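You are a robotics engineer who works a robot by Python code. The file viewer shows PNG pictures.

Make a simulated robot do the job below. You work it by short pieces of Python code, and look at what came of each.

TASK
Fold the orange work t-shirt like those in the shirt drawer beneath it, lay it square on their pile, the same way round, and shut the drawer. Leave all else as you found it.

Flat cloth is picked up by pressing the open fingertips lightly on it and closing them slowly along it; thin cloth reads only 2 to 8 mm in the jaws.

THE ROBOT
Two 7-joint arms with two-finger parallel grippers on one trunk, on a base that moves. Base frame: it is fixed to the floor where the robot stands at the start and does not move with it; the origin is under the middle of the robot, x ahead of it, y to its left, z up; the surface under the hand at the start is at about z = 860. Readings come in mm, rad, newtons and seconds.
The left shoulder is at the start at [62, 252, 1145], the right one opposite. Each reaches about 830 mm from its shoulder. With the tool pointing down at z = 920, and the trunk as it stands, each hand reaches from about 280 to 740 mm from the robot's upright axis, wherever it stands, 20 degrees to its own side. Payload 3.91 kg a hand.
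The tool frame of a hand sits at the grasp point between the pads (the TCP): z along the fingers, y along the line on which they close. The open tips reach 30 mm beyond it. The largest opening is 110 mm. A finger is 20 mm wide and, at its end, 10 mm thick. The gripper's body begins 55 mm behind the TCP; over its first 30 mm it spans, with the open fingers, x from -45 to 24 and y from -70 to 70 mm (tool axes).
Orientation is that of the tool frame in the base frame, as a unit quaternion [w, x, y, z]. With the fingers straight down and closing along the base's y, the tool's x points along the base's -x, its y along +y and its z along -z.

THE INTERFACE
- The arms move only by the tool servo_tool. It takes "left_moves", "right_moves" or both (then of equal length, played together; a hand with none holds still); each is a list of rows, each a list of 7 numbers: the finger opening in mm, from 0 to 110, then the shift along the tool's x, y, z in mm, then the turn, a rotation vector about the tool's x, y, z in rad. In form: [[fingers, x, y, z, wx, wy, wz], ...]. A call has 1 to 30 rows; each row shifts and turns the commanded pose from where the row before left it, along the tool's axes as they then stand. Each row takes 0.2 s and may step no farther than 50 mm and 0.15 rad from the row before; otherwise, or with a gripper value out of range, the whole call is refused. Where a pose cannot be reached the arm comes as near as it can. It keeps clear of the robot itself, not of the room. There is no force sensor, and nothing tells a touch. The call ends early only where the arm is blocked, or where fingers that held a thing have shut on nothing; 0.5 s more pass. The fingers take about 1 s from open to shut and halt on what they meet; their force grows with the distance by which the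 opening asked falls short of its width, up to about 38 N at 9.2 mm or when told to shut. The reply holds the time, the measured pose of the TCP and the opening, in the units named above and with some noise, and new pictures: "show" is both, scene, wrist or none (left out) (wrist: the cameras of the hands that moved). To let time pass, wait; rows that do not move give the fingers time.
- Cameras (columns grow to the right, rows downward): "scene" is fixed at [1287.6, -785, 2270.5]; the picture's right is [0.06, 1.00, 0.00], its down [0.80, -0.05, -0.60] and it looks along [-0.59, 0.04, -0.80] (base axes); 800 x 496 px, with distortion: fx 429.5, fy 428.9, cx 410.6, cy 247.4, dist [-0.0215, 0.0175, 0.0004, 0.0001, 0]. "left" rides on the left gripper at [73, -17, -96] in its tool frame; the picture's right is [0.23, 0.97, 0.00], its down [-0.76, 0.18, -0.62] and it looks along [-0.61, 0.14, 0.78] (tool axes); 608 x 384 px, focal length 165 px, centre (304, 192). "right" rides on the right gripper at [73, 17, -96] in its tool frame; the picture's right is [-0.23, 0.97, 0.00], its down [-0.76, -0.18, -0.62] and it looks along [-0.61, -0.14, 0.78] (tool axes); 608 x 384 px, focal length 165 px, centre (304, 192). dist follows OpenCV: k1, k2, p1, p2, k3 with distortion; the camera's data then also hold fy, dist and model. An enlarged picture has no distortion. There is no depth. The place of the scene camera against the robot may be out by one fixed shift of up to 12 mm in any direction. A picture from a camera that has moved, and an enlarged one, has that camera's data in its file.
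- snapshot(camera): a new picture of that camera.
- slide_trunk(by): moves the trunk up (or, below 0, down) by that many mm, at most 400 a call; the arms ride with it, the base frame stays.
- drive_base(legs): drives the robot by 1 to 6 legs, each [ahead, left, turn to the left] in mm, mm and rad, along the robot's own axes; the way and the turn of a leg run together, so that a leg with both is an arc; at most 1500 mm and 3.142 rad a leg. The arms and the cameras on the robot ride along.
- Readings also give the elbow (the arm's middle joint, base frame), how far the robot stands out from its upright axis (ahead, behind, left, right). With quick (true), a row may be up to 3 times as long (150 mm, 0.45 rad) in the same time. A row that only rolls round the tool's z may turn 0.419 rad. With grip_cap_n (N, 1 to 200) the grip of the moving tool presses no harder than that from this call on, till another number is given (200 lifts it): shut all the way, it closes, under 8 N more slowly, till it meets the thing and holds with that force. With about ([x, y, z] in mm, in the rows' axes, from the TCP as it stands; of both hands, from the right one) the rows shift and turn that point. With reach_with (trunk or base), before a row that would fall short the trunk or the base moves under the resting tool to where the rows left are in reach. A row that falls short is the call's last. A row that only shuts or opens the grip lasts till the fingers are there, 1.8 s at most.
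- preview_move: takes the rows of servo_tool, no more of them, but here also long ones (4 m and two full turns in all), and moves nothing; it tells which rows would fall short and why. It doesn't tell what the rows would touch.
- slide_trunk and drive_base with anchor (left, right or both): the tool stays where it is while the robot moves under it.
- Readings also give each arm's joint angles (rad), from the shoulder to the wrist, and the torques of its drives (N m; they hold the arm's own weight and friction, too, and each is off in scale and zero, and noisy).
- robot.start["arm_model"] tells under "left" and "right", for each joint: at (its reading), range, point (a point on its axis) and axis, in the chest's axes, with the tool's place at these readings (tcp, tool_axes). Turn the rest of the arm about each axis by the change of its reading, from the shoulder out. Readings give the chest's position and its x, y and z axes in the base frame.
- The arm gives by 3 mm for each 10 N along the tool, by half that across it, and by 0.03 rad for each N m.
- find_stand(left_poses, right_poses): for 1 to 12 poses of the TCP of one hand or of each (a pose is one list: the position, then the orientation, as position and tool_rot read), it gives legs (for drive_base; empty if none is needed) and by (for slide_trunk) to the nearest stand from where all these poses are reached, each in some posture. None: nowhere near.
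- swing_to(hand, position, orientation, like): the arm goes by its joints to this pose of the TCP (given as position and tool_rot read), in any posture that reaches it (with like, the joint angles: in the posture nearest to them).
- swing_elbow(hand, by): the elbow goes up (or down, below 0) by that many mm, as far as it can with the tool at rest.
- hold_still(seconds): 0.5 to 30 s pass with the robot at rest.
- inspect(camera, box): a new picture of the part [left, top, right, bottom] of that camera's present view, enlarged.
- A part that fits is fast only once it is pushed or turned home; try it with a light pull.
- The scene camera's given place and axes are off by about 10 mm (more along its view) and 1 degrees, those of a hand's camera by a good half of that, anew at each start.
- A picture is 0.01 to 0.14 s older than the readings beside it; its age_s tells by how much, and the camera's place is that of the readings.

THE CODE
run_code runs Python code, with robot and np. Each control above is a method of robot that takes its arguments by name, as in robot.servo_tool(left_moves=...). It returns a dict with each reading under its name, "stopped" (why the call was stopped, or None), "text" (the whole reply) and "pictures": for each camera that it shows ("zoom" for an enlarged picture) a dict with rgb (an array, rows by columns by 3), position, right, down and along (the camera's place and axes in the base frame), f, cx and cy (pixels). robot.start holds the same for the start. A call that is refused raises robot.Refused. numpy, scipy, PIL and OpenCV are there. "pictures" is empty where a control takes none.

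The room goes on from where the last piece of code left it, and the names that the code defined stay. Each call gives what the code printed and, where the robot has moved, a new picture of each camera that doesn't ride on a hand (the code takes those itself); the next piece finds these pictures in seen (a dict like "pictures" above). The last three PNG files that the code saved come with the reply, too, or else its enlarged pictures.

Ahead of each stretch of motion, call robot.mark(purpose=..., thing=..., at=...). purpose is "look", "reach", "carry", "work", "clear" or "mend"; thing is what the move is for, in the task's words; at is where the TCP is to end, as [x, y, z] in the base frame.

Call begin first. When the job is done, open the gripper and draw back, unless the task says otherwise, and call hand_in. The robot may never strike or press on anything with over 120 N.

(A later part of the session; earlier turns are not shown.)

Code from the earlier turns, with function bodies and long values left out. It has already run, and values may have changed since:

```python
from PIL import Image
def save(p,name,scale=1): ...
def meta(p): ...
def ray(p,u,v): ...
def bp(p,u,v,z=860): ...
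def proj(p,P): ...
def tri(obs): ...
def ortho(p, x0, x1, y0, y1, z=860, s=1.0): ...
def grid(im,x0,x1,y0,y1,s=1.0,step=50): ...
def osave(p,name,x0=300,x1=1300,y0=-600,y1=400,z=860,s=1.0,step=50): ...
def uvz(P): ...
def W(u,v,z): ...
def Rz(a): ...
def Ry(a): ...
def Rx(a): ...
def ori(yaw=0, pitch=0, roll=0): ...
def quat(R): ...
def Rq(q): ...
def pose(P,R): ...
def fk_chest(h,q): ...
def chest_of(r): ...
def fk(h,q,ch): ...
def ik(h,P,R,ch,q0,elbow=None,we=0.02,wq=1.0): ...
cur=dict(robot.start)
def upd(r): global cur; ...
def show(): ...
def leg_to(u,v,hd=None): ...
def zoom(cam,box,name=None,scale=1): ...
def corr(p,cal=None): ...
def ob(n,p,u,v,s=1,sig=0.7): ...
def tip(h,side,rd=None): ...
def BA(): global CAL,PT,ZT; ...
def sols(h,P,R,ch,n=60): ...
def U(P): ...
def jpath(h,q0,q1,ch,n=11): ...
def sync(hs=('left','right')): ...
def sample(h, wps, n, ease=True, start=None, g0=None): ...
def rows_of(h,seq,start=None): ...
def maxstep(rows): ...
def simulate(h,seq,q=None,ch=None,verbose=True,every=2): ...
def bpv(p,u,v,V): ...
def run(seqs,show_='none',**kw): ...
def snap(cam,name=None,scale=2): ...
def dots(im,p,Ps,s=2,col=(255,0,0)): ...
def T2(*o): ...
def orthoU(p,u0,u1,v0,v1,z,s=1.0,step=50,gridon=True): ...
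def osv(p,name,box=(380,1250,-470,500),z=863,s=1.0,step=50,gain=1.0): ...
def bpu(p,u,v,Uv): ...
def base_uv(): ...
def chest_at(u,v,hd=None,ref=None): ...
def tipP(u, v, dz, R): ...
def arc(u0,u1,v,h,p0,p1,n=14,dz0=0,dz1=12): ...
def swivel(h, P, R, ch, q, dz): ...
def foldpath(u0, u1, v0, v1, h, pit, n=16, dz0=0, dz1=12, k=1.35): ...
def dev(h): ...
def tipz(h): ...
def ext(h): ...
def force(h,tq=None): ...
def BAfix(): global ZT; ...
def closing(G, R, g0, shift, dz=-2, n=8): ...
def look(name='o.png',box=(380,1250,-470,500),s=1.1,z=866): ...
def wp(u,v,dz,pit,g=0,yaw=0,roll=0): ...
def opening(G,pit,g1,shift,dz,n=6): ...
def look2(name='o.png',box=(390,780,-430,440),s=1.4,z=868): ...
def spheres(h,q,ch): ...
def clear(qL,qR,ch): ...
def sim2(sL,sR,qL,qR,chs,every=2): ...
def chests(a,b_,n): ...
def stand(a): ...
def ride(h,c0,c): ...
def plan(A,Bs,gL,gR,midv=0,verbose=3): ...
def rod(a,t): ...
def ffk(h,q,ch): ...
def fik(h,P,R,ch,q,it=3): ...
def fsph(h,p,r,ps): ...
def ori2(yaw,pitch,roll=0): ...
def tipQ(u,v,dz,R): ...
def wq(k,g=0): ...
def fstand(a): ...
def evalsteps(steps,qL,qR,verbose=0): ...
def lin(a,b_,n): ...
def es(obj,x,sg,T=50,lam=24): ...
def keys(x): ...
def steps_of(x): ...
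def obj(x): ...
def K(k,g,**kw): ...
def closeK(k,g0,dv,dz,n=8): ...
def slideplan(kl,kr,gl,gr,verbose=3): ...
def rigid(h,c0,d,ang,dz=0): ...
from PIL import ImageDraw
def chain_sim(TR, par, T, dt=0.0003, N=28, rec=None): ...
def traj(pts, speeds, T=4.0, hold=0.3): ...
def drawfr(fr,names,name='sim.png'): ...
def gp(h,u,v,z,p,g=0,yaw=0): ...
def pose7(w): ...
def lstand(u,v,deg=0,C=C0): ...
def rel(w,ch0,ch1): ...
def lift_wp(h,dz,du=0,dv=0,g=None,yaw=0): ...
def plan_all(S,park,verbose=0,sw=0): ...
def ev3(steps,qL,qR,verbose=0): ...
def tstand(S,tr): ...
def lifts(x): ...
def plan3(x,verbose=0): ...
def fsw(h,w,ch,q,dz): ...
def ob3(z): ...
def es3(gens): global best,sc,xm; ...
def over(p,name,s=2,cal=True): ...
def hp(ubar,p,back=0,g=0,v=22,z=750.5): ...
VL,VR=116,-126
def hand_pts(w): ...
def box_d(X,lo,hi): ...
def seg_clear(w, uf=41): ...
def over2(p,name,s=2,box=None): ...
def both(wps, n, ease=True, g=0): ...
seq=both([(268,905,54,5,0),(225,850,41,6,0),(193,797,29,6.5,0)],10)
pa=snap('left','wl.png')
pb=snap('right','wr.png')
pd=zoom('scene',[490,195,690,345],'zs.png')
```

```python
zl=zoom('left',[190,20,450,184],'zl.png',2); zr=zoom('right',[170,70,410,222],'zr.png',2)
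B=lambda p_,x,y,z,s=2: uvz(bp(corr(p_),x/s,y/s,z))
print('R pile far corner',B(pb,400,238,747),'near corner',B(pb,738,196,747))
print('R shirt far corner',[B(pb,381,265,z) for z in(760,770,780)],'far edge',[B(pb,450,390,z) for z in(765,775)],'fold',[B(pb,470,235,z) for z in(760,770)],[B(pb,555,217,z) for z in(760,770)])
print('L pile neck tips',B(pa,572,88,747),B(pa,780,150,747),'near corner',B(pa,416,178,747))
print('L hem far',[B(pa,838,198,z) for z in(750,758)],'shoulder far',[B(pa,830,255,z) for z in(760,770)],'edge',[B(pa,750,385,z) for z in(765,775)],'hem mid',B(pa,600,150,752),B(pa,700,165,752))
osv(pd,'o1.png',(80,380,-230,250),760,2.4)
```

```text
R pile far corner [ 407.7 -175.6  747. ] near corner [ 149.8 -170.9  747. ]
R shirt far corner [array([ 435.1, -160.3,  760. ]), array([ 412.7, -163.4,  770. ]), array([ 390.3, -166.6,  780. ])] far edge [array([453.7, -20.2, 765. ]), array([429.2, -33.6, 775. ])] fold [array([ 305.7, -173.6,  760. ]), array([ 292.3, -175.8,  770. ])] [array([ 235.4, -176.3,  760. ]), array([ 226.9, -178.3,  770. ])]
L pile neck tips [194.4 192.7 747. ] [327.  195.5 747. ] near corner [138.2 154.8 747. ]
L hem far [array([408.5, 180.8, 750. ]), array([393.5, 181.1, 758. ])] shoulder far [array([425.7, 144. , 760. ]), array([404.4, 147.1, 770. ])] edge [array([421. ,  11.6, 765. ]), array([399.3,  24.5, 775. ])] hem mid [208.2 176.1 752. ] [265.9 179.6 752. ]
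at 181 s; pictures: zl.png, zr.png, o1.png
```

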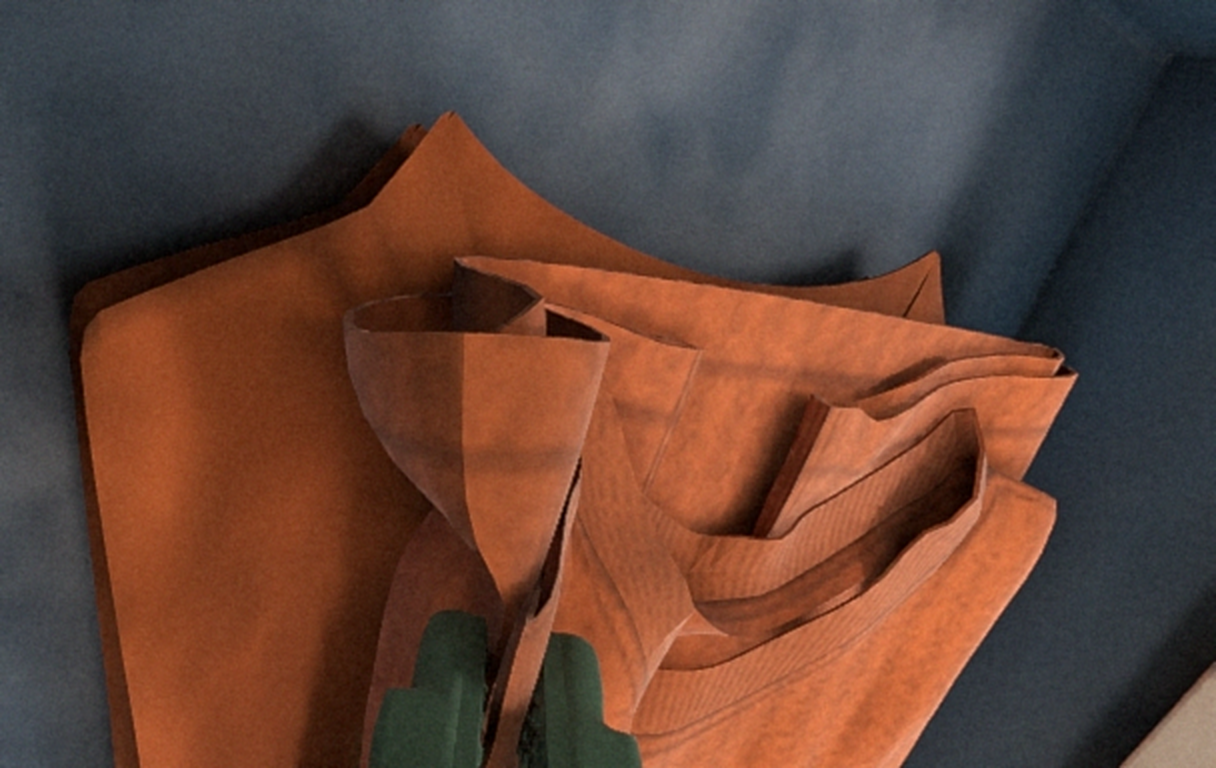

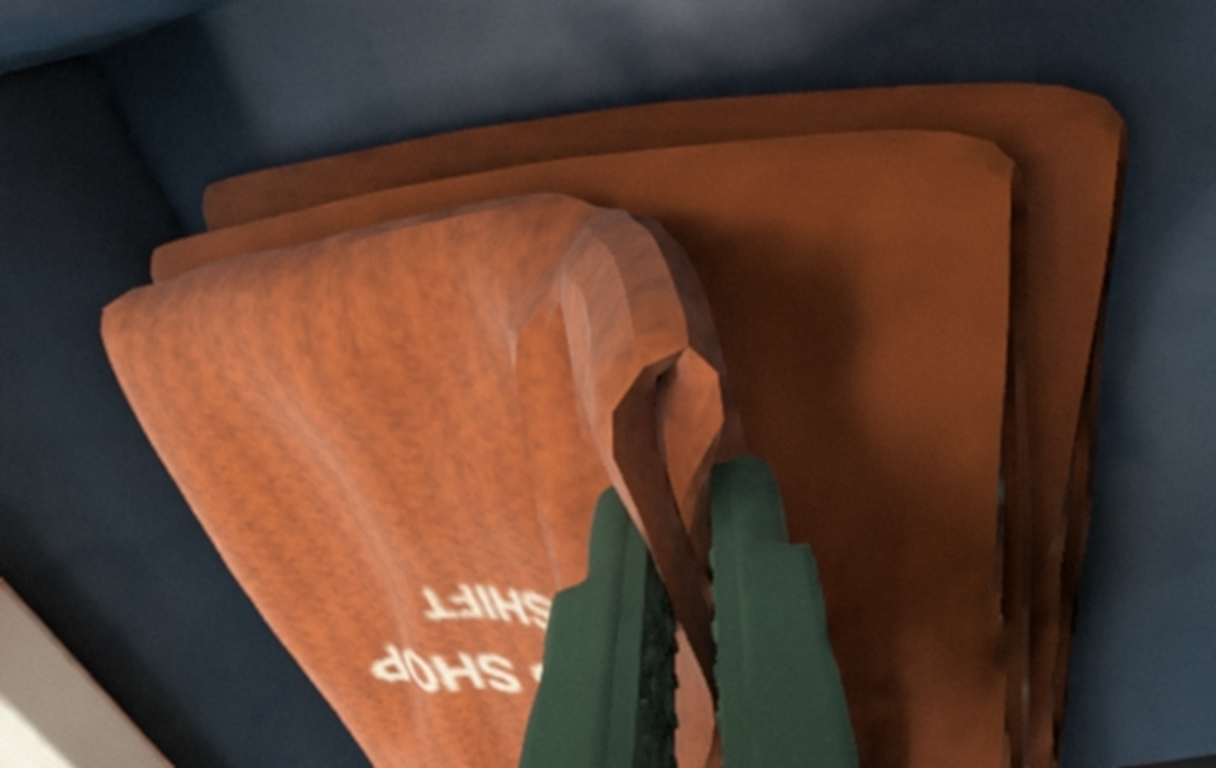

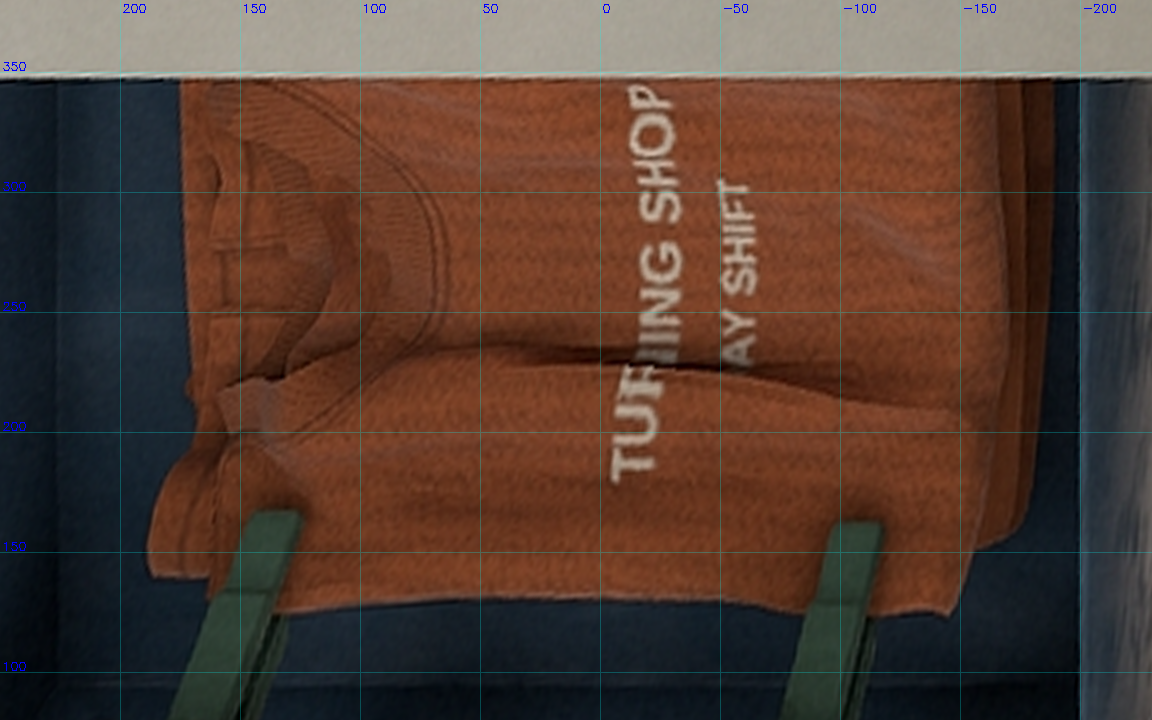

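```python
seq=both([(177,777,24,5,0),(167,761,20,4,0)],4)
print([maxstep(rows_of(h,s)) for h,s in seq.items()],[seg_clear(s) for s in seq['right']])
r=run(seq); show(); print(dev('left'),dev('right'))
zl=zoom('left',[190,20,450,184],'zl.png',2); zr=zoom('right',[170,70,410,222],'zr.png',2)
pd=zoom('scene',[510,215,650,302],None); osv(pd,'o1.png',(80,380,-230,250),760,2.4)
```

```text
[(12.5, 0.046), (12.0, 0.046)] [28, 20, 15, 11]
left tcp [160.6 116.2 791.3] elbow [-91.9 351.2 894. ] grip 8.3 q [0.698, 0.309, -0.784, 1.902, 0.188, -1.681, -0.684]
right tcp [ 157.2 -126.3  792.7] elbow [-111.4 -353.2  918. ] grip 9.0 q [0.798, 0.433, -0.874, 1.899, 0.346, -1.592, -0.7]
base [-285.    29.6    0. ] -10.599719209920229 chest [-258.1   27.1 1199.4] [0.9199, -0.1746, -0.3511] trunk [-450.0, 65.0] out [490.0, 280.0, 400.0, 440.0] stopped None t 182.1
[-0.2 -0.8  2.1] [0.4 0.7 3.5]
at 182 s; pictures: scene, zl.png, zr.png, o1.png
```

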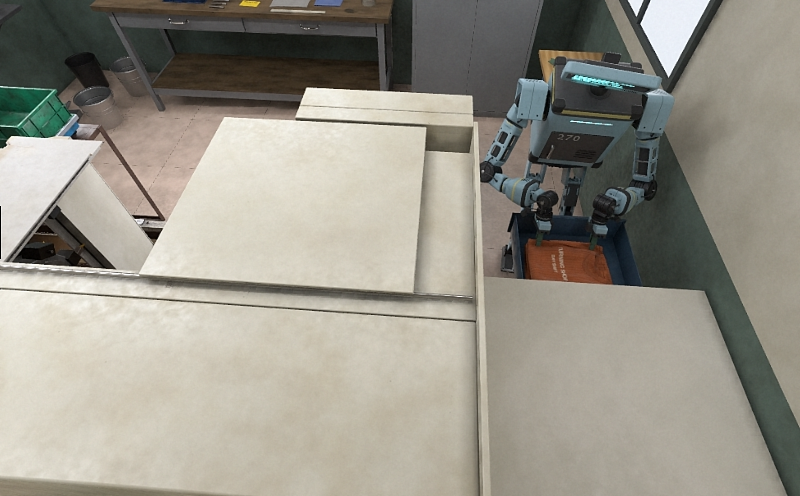

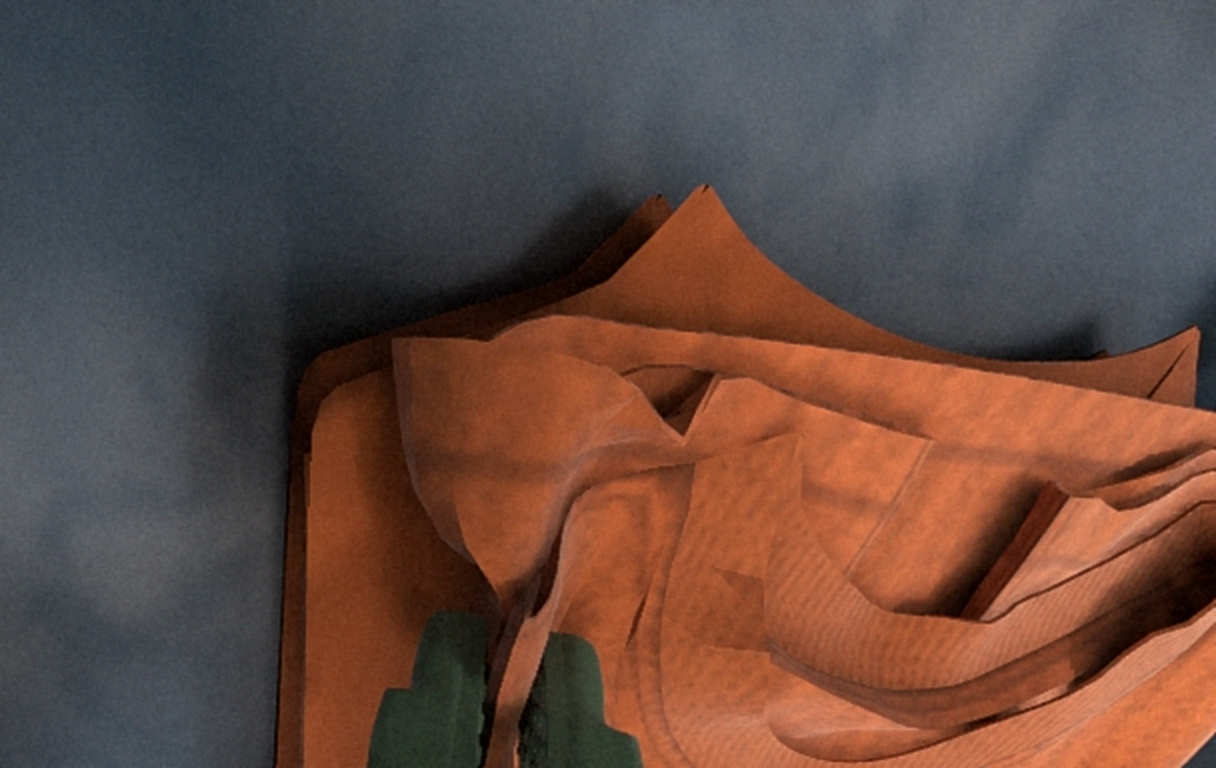

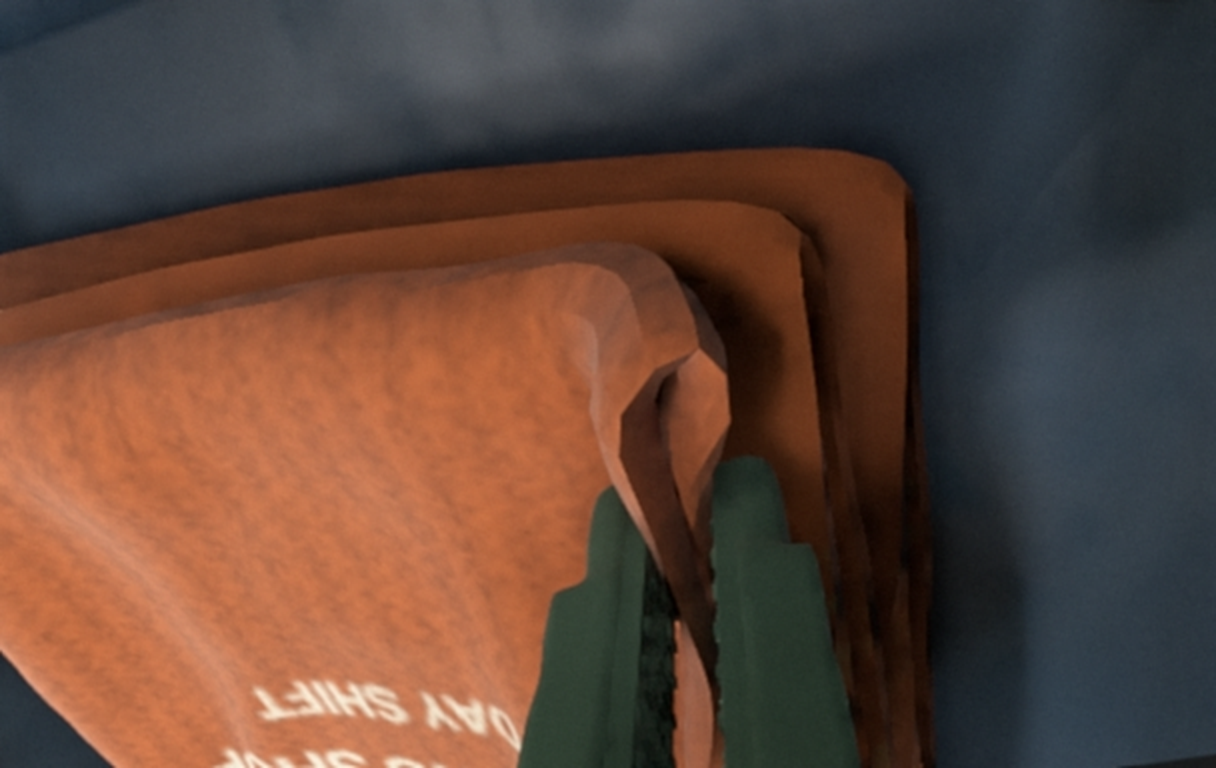

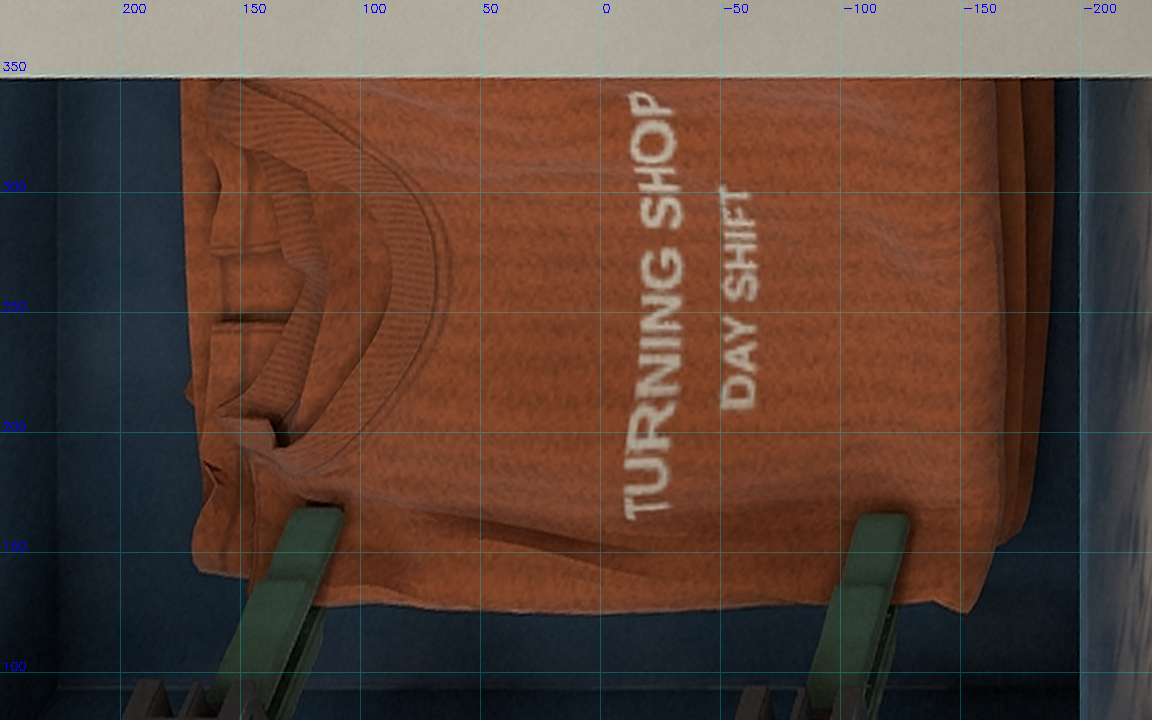

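```python
seq={h:[gp(h,167+dl,V,z,20,g) for z,g in((767,16),(771,36),(775,56),(778,72))] for h,V,dl in(('left',VL+1,4),('right',VR-1,0))}
robot.mark(purpose='clear',thing='folded orange t-shirt',at=[float(x) for x in seq['left'][-1][0]])
r=run(seq); show(); print(dev('left'),dev('right'))
pa=snap('left','wl.png'); pb=snap('right','wr.png')
pd=zoom('scene',[510,215,650,302],None); osv(pd,'o1.png',(80,380,-230,250),765,2.4)
```

```text
left tcp [159.7 117.3 804.9] elbow [-87.9 350.4 896. ] grip 72.2 q [0.712, 0.309, -0.773, 1.936, 0.206, -1.73, -0.686]
right tcp [ 156.8 -126.3  805. ] elbow [-106.3 -353.5  920.9] grip 72.0 q [0.815, 0.433, -0.864, 1.925, 0.372, -1.639, -0.7]
base [-285.1   29.6    0. ] -10.599719209920229 chest [-257.4   26.9 1199. ] [0.9194, -0.1745, -0.3525] trunk [-450.0, 65.0] out [510.0, 280.0, 400.0, 440.0] stopped None t 183.3
[-1.   0.3 -1.3] [ 0.   0.7 -1.2]
at 183 s; pictures: scene, wl.png, wr.png, o1.png
```

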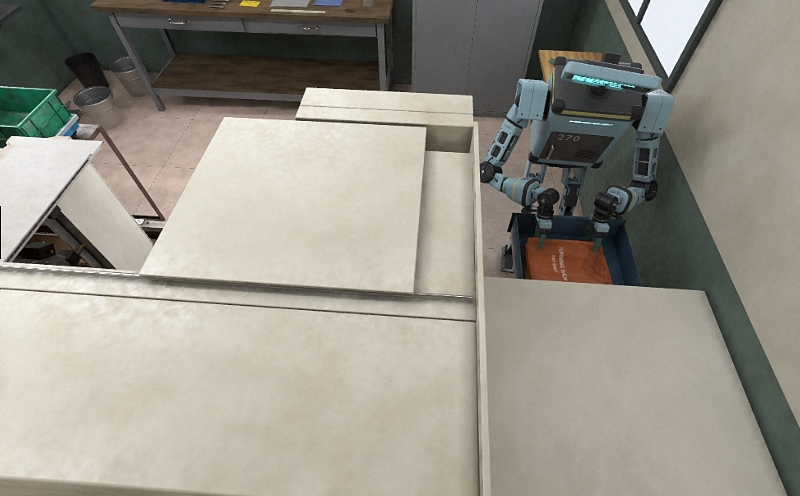

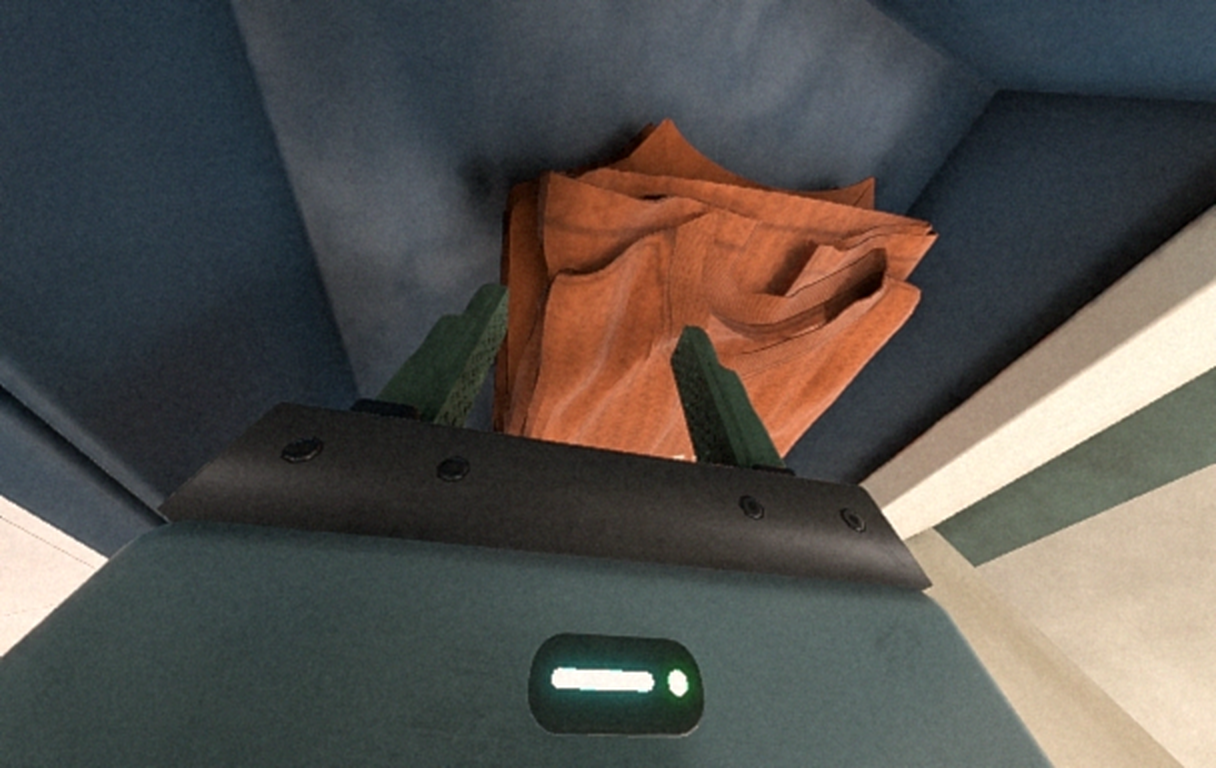

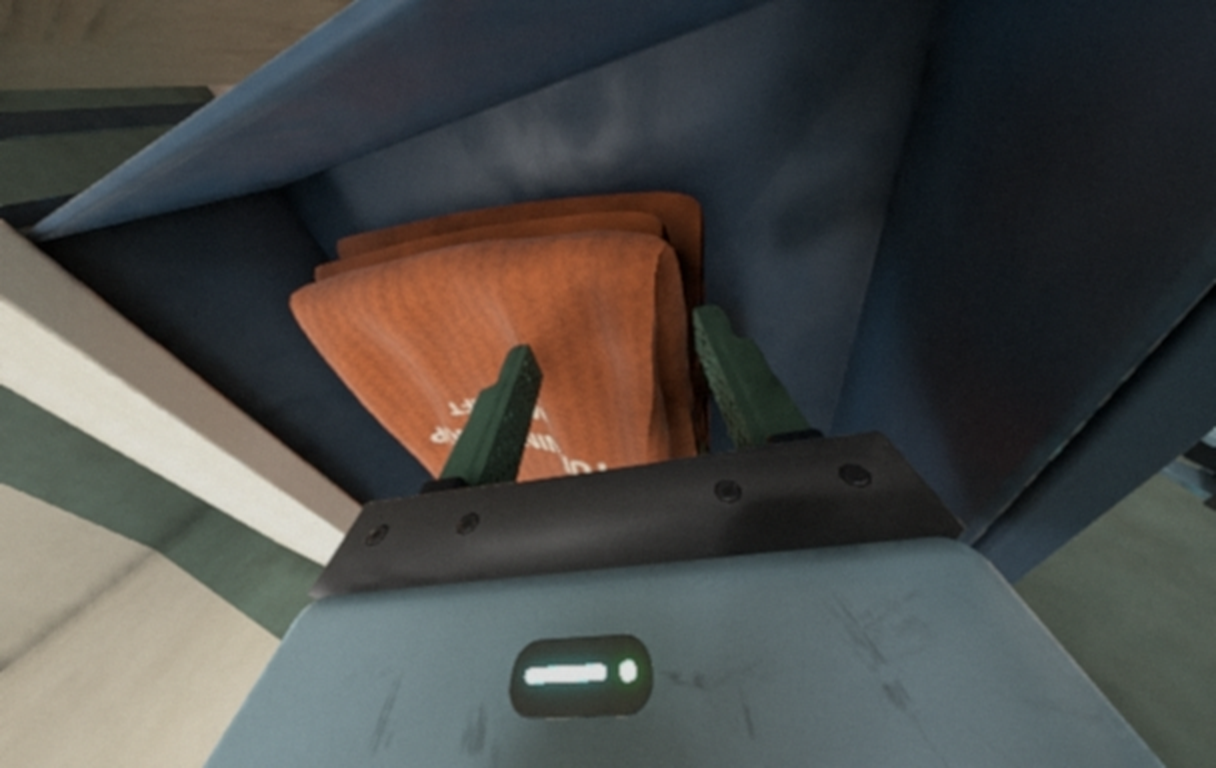

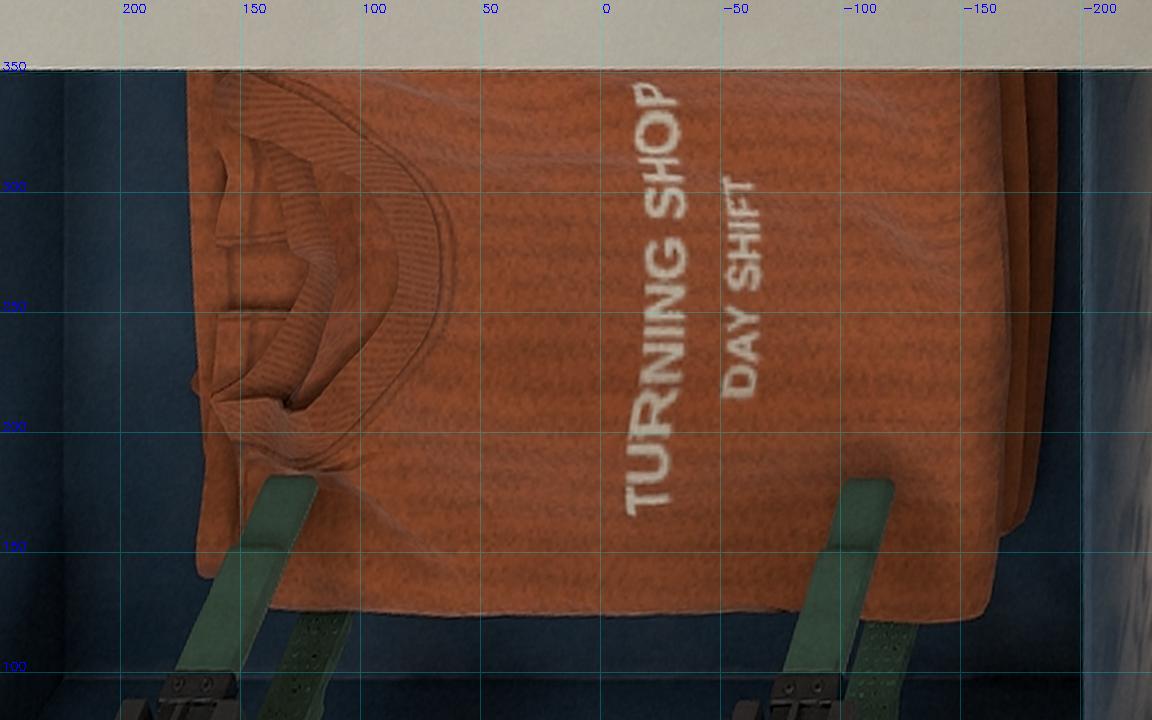

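```python
zl=zoom('left',[230,40,480,198],'zl.png',2); zr=zoom('right',[130,80,380,238],'zr.png',2); pd=zoom('scene',[515,222,625,290],'zs.png',1)
print(pd['rgb'].shape)
```

```text
(499, 800, 3)
at 183 s; pictures: zl.png, zr.png, zs.png
```

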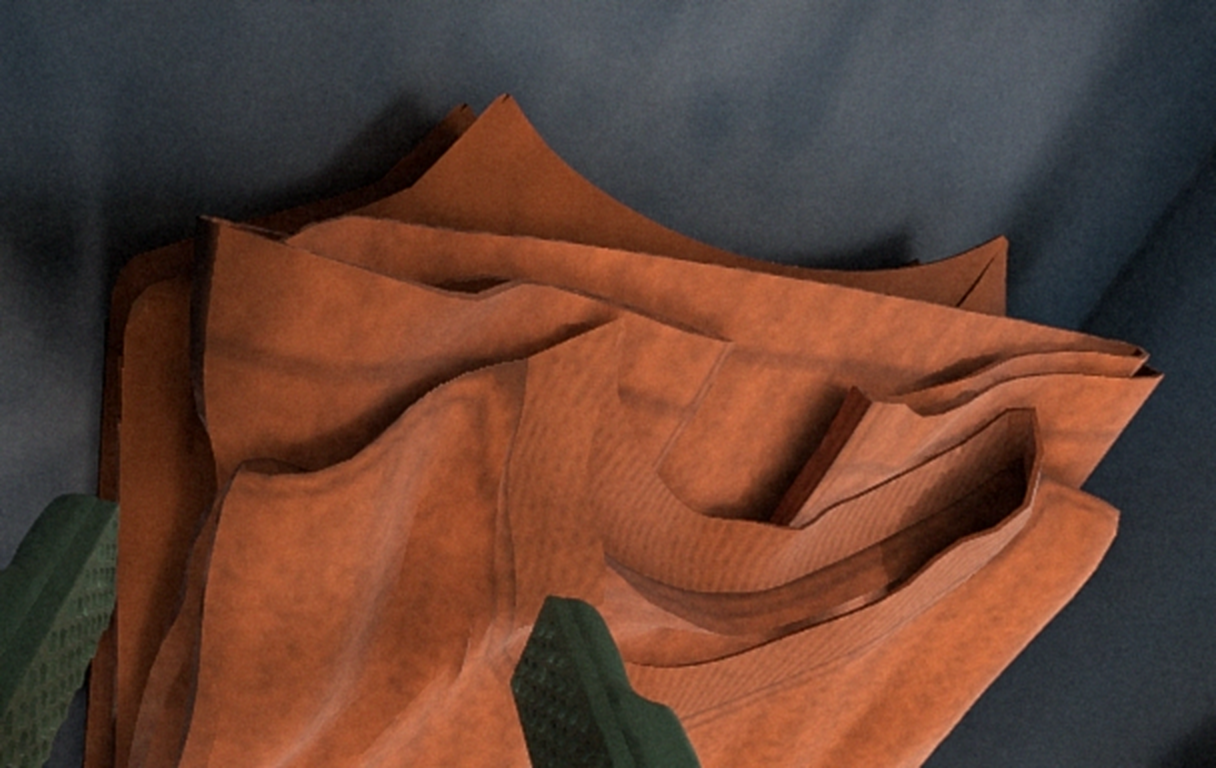

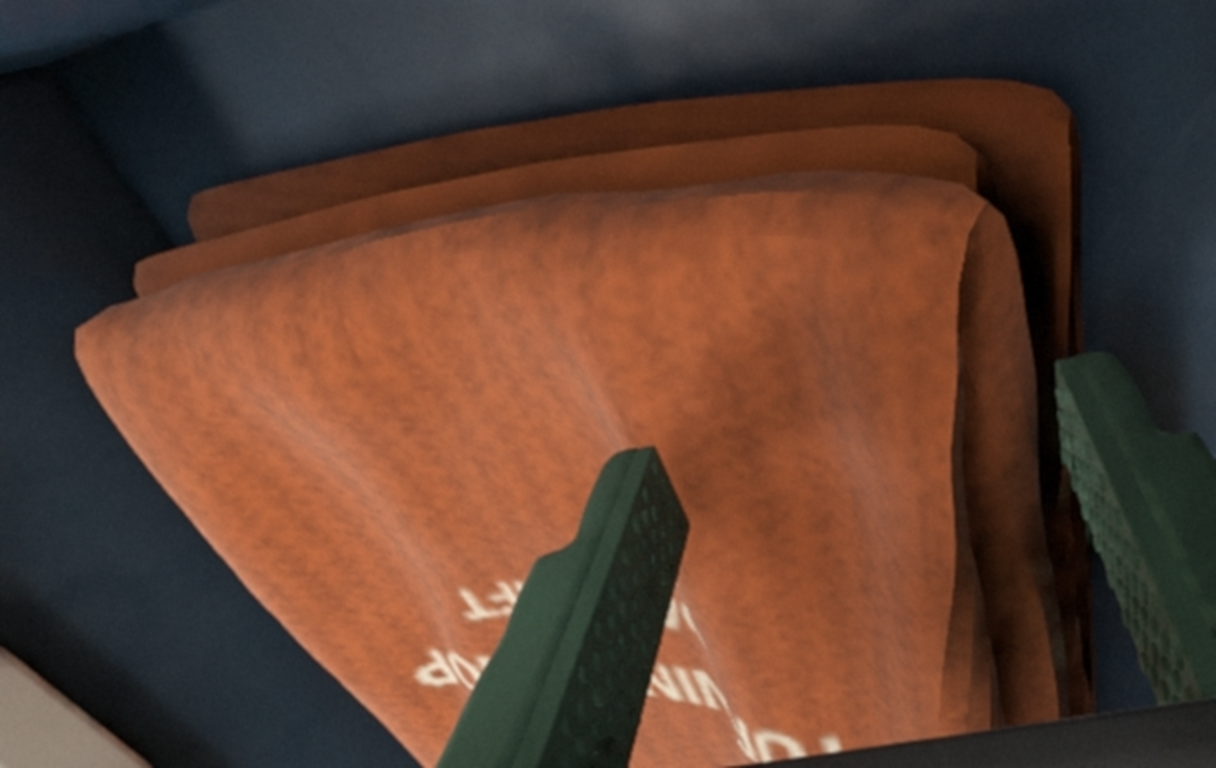

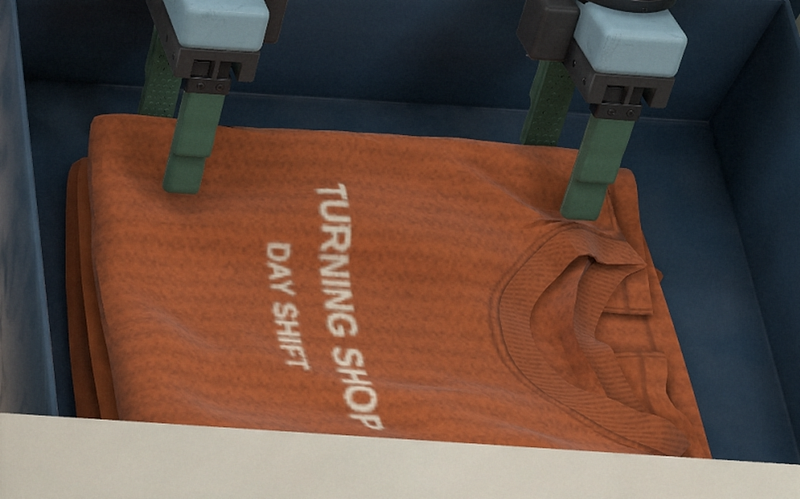

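```python
print('shirt fold near corner',T2((pd,95,118,1),(zr,982,200,2)))
print('hem near corner',T2((pd,634,172,1),(zl,208,220,2)))
print('pile neck tip near',T2((pd,662,273,1),(zl,505,95,2)))
print('collar near tip',T2((pd,645,266,1),(zl,622,318,2)))
print('flap corner near',T2((pd,652,314,1),(zl,728,343,2)))
print('flap corner far',T2((pd,666,354,1),(zl,855,388,2)))
print('collar far tip',T2((pd,684,432,1),(zl,1030,410,2)))
for z in(750,757):
    print(z,'pile: far fold corner',B(zr,136,275,z),'near fold corner',B(zr,972,150,z),'near shoulder',B(zl,135,295,z),'tips',B(zl,505,95,z),B(zl,1004,237,z))
for z in(765,775,785):
    print(z,'shirt: far fold corner',B(zr,76,340,z),'far edge',B(zr,300,640,z),B(zl,1000,680,z),'far shoulder',B(zl,1116,520,z),'far hem',B(zl,1145,355,z-8))
```

```text
shirt fold near corner (array([ 138.6, -167. ,  780.3]), array([2.9, 2.9]))
hem near corner (array([142.3, 169.2, 765.2]), array([0.7, 0.7]))
pile neck tip near (array([196.3, 189.6, 735. ]), array([3.6, 3.6]))
collar near tip (array([214.6, 165.1, 764.2]), array([3.6, 3.6]))
flap corner near (array([246. , 164.3, 759. ]), array([3., 3.]))
flap corner far (array([279.1, 162.7, 765.2]), array([2.1, 2.1]))
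collar far tip (array([335. , 163.4, 766.9]), array([4.3, 4.3]))
750 pile: far fold corner [ 404.3 -172.9  750. ] near fold corner [ 147.2 -169.2  750. ] near shoulder [136.1 155.6 750. ] tips [189.9 192.5 750. ] [317.8 195.8 750. ]
757 pile: far fold corner [ 390.  -174.5  757. ] near fold corner [ 145.2 -170.9  757. ] near shoulder [135.  157.2 757. ] tips [186.2 192.3 757. ] [307.8 195.5 757. ]
765 shirt: far fold corner [ 429.1 -161.   765. ] far edge [460.7 -22.8 765. ] [431.4  83.6 765. ] far shoulder [416.8 143.1 765. ] far hem [384.9 182.7 757. ]
775 shirt: far fold corner [ 404.4 -164.4  775. ] far edge [433.6 -36.9 775. ] [406.4  91.9 775. ] far shoulder [392.9 146.7 775. ] far hem [364.9 183.1 767. ]
785 shirt: far fold corner [ 379.7 -167.8  785. ] far edge [406.4 -50.9 785. ] [381.5 100.1 785. ] far shoulder [369.1 150.3 785. ] far hem [344.8 183.6 777. ]
at 183 s; pictures: none, as the robot has not moved
```

```python
PG=hp(3.5,46,32,30,v=21,z=752)
wl_=[gp('left',161,114,812,21,72),gp('left',145,100,868,36,56),gp('left',112,80,902,53,42),gp('left',60,58,905,60,34),gp('left',8,38,850,51,30),(PG[0]+W(0,3,25),PG[1],30),PG]
sL=sample('left',wl_,17,g0=72)
sR=sample('right',[gp('right',157,-127,812,21,72),gp('right',150,-136,870,34,72),gp('right',150,-145,915,50,72)],9,g0=72); sR+=[sR[-1]]*8
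print([seg_clear(s) for s in sL],[seg_clear(s) for s in sR[:9]],maxstep(rows_of('left',sL)),maxstep(rows_of('right',sR)))
ch=chest_of(cur); qL=np.array(cur['left_joint angles']); qR=np.array(cur['right_joint angles'])
c,q1,q2=ev3([(l,r_,ch,41) for l,r_ in zip(sL,sR)],qL,qR,2)
pL=sample('left',[hp(3.5,46,v=21,z=752),hp(391,61,v=22)],12,start=sL[-1][:2],g0=0)
c,q1,q2=ev3([(l,sR[-1],ch,uvz(l[0])[0]+44) for l in pL],q1,q2,3)
pv=robot.preview_move(left_moves=rows_of('left',sL+pL),right_moves=rows_of('right',sR+[sR[-1]]*12)); print(pv['text'][:600])
```

```text
[24, 35, 40, 43, 47, 49, 52, 52, 45, 40, 38, 40, 34, 22, 25, 27, 27] [20, 34, 36, 41, 47, 54, 61, 66, 70] (35.0, 0.096) (20.7, 0.083)
1 L [150. 114. 841.] e [-81. 348. 898.] [ 0.74  0.3  -0.77  2.04  0.21 -1.84 -0.67] R [ 146. -127.  841.] e [-103. -360.  925.] [ 0.83  0.45 -0.84  2.04  0.39 -1.73 -0.68] D 136 wl 70 wr 48 dr 66 mg 0.17 err 0
3 L [137. 107. 874.] e [-83. 350. 898.] [ 0.73  0.31 -0.83  2.17  0.08 -1.86 -0.63] R [ 136. -133.  881.] e [-111. -375.  929.] [ 0.82  0.5  -0.85  2.21  0.29 -1.74 -0.64] D 135 wl 67 wr 32 dr 83 mg 0.14 err 0
5 L [121.  96. 900.] e [-87. 351. 896.] [ 0.73  0.32 -0.94  2.28 -0.11 -1.87 -0.58] R [ 130. -139.  911.] e [-120. -390.  933.] [ 0.8   0.56 -0.87  2.33  0.16 -1.71 -0.61] D 132 wl 66 wr 17 dr 96 mg 0.14 err 0
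7 L [ 96.  84. 919.] e [-95. 351. 893.] [ 0.71  0.33 -1.1   2.36 -0.37 -1.86 -0.52] R [ 127. -144.  930.] e [-130. -401.  935.] [ 0.77  0.6  -0.89  2.4   0.04 -1.66 -0.58] D 127 wl 66 wr 6 dr 106 mg 0.11 err 0
9 L [ 42.  61. 920.] e [-118.  338.  881.] [ 0.66  0.29 -1.34  2.37 -0.7  -1.89 -0.46] R [ 127. -145.  934.] e [-134. -405.  936.] [ 0.76  0.61 -0.9   2.42 -0.01 -1.63 -0.57] D 123 wl 80 wr 3 dr 116 mg 0.09 err 0
11 L [ -5.  43. 889.] e [-149.  322.  870.] [ 0.57  0.24 -1.43  2.33 -0.75 -1.92 -0.42] R [ 127. -145.  934.] e [-134. -405.  936.] [ 0.76  0.61 -0.9   2.42 -0.01 -1.63 -0.57] D 117 wl 95 wr 3 dr 135 mg 0.08 err 0
13 L [-22.  31. 840.] e [-168.  323.  866.] [ 0.51  0.23 -1.44  2.22 -0.7  -1.85 -0.32] R [ 127. -145.  934.] e [-134. -405.  936.] [ 0.76  0.61 -0.9   2.42 -0.01 -1.63 -0.57] D 121 wl 95 wr 3 dr 135 mg 0.09 err 0
15 L [-25.  23. 797.] e [-177.  324.  865.] [ 0.48  0.24 -1.43  2.1  -0.66 -1.76 -0.25] R [ 127. -145.  934.] e [-134. -405.  936.] [ 0.76  0.61 -0.9   2.42 -0.01 -1.63 -0.57] D 125 wl 93 wr 3 dr 135 mg 0.09 err 0
16 L [-25.  21. 780.] e [-179.  325.  864.] [ 0.48  0.24 -1.43  2.05 -0.66 -1.72 -0.21] R [ 127. -145.  934.] e [-134. -405.  936.] [ 0.76  0.61 -0.9   2.42 -0.01 -1.63 -0.57] D 131 wl 92 wr 3 dr 135 mg 0.09 err 0
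2 L [ 43.  21. 756.] e [-146.  326.  871.] [ 0.57  0.25 -1.35  1.9  -0.57 -1.57 -0.19] R [ 127. -145.  934.] e [-134. -405.  936.] [ 0.76  0.61 -0.9   2.42 -0.01 -1.63 -0.57] D 123 wl 92 wr 3 dr 138 mg 0.09 err 0
5 L [153.  21. 755.] e [-93. 315. 887.] [ 0.73  0.22 -1.25  1.69 -0.48 -1.38 -0.19] R [ 127. -145.  934.] e [-134. -405.  936.] [ 0.76  0.61 -0.9   2.42 -0.01 -1.63 -0.57] D 97 wl 103 wr 3 dr 146 mg 0.09 err 0
8 L [280.  22. 754.] e [-35. 282. 917.] [ 0.93  0.13 -1.18  1.31 -0.42 -1.1  -0.17] R [ 127. -145.  934.] e [-134. -405.  936.] [ 0.76  0.61 -0.9   2.42 -0.01 -1.63 -0.57] D 114 wl 136 wr 3 dr 153 mg 0.09 err 0
11 L [384.  22. 754.] e [ 11. 220. 961.] [ 1.12 -0.05 -1.15  0.76 -0.46 -0.78 -0.07] R [ 127. -145.  934.] e [-134. -405.  936.] [ 0.76  0.61 -0.9   2.42 -0.01 -1.63 -0.57] D 141 wl 140 wr 3 dr 158 mg 0.09 err 0
every row is in reach
at 183 s; pictures: scene
```

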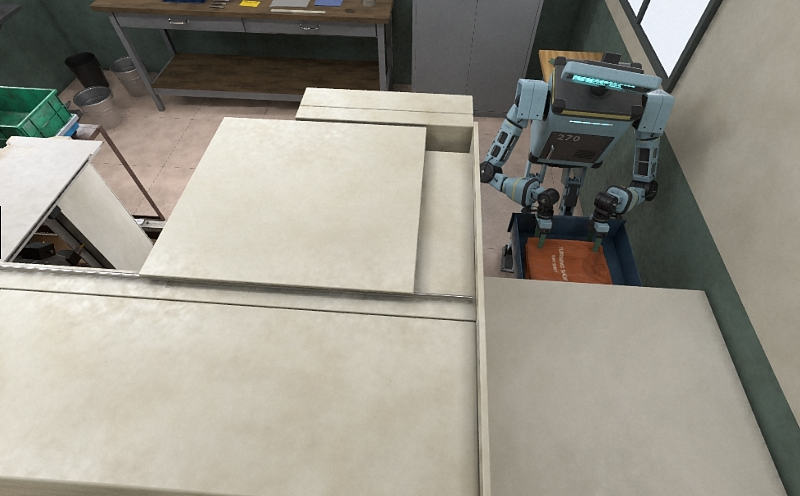

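```python
sR=sample('right',[gp('right',159,-127,808,20,72),gp('right',185,-128,865,33,72),gp('right',255,-130,915,48,72)],10,g0=72); sR+=[sR[-1]]*7
c,q1,q2=ev3([(l,r_,ch,41) for l,r_ in zip(sL,sR)],qL,qR,3)
pv=robot.preview_move(left_moves=rows_of('left',sL),right_moves=rows_of('right',sR)); print(pv['text'][:300])
assert pv['text'].startswith('every row')
robot.mark(purpose='reach',thing='shirt drawer handle',at=[float(x) for x in hp(3.5,46,v=21,z=752)[0]])
r=run({'left':sL,'right':sR}); show(); print(dev('left'),dev('right'))
pa=snap('left'); pb=snap('right','wr.png')
im=Image.fromarray(np.asarray(pa['rgb']).astype(np.uint8)).resize((1216,768),Image.BICUBIC); D=ImageDraw.Draw(im)
D.line([tuple(x) for x in proj(corr(pa),np.array([W(3.5,v,752) for v in np.linspace(-40,75,12)]))*2],fill='cyan'); im.save('wl.png')
pd=zoom('scene',[500,205,650,298],'zs.png',1)
```

```text
2 L [144. 111. 858.] e [-82. 349. 898.] [ 0.73  0.31 -0.8   2.11  0.15 -1.85 -0.65] R [ 151. -127.  852.] e [-101. -361.  927.] [ 0.84  0.45 -0.84  2.06  0.37 -1.73 -0.67] D 134 wl 68 wr 47 dr 75 mg 0.15 err 0
5 L [121.  96. 900.] e [-87. 351. 896.] [ 0.73  0.32 -0.94  2.28 -0.11 -1.87 -0.58] R [ 175. -128.  898.] e [ -92. -367.  936.] [ 0.88  0.47 -0.85  2.14  0.25 -1.68 -0.66] D 129 wl 66 wr 40 dr 96 mg 0.14 err 0
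8 L [ 75.  74. 920.] e [-104.  348.  888.] [ 0.69  0.32 -1.21  2.37 -0.52 -1.86 -0.49] R [ 220. -130.  929.] e [ -77. -366.  946.] [ 0.94  0.47 -0.85  2.09  0.15 -1.56 -0.68] D 126 wl 70 wr 41 dr 110 mg 0.14 err 0
11 L [ -5.  43. 889.] e [-149.  322.  870.] [ 0.57  0.24 -1.43  2.33 -0.75 -1.92 -0.42] R [ 233. -130.  935.] e [ -73. -365.  948.] [ 0.95  0.46 -0.85  2.06  0.13 -1.52 -0.68] D 147 wl 95 wr 42 dr 110 mg 0.08 err 0
14 L [-25.  26. 817.] e [-174.  323.  865.] [ 0.49  0.24 -1.43  2.16 -0.67 -1.81 -0.28] R [ 233. -130.  935.] e [ -73. -365.  948.] [ 0.95  0.46 -0.85  2.06  0.13 -1.52 -0.68] D 171 wl 94 wr 42 dr 110 mg 0.20 err 0
16 L [-25.  21. 780.] e [-179.  325.  864.] [ 0.48  0.24 -1.43  2.05 -0.66 -1.72 -0.21] R [ 233. -130.  935.] e [ -73. -365.  948.] [ 0.95  0.46 -0.85  2.06  0.13 -1.52 -0.68] D 186 wl 92 wr 42 dr 110 mg 0.29 err 0
every row is in reach
left tcp [-25.8  20.9 778.1] elbow [-212.   321.3  860.8] grip 29.2 q [0.368, 0.222, -1.335, 2.042, -0.731, -1.641, -0.291]
right tcp [ 232.8 -130.4  933.6] elbow [ -72.7 -364.4  948.1] grip 72.0 q [0.953, 0.461, -0.85, 2.059, 0.129, -1.522, -0.674]
base [-285.1   29.6    0. ] -10.599719209920229 chest [-257.3   26.9 1199.1] [0.9194, -0.1744, -0.3525] trunk [-450.0, 65.0] out [580.0, 280.0, 360.0, 450.0] stopped None t 187.5
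[-0.5 -0.1 -1.7] [ 0.1 -0.4 -1.5]
at 188 s; pictures: scene, wr.png, wl.png, zs.png
```

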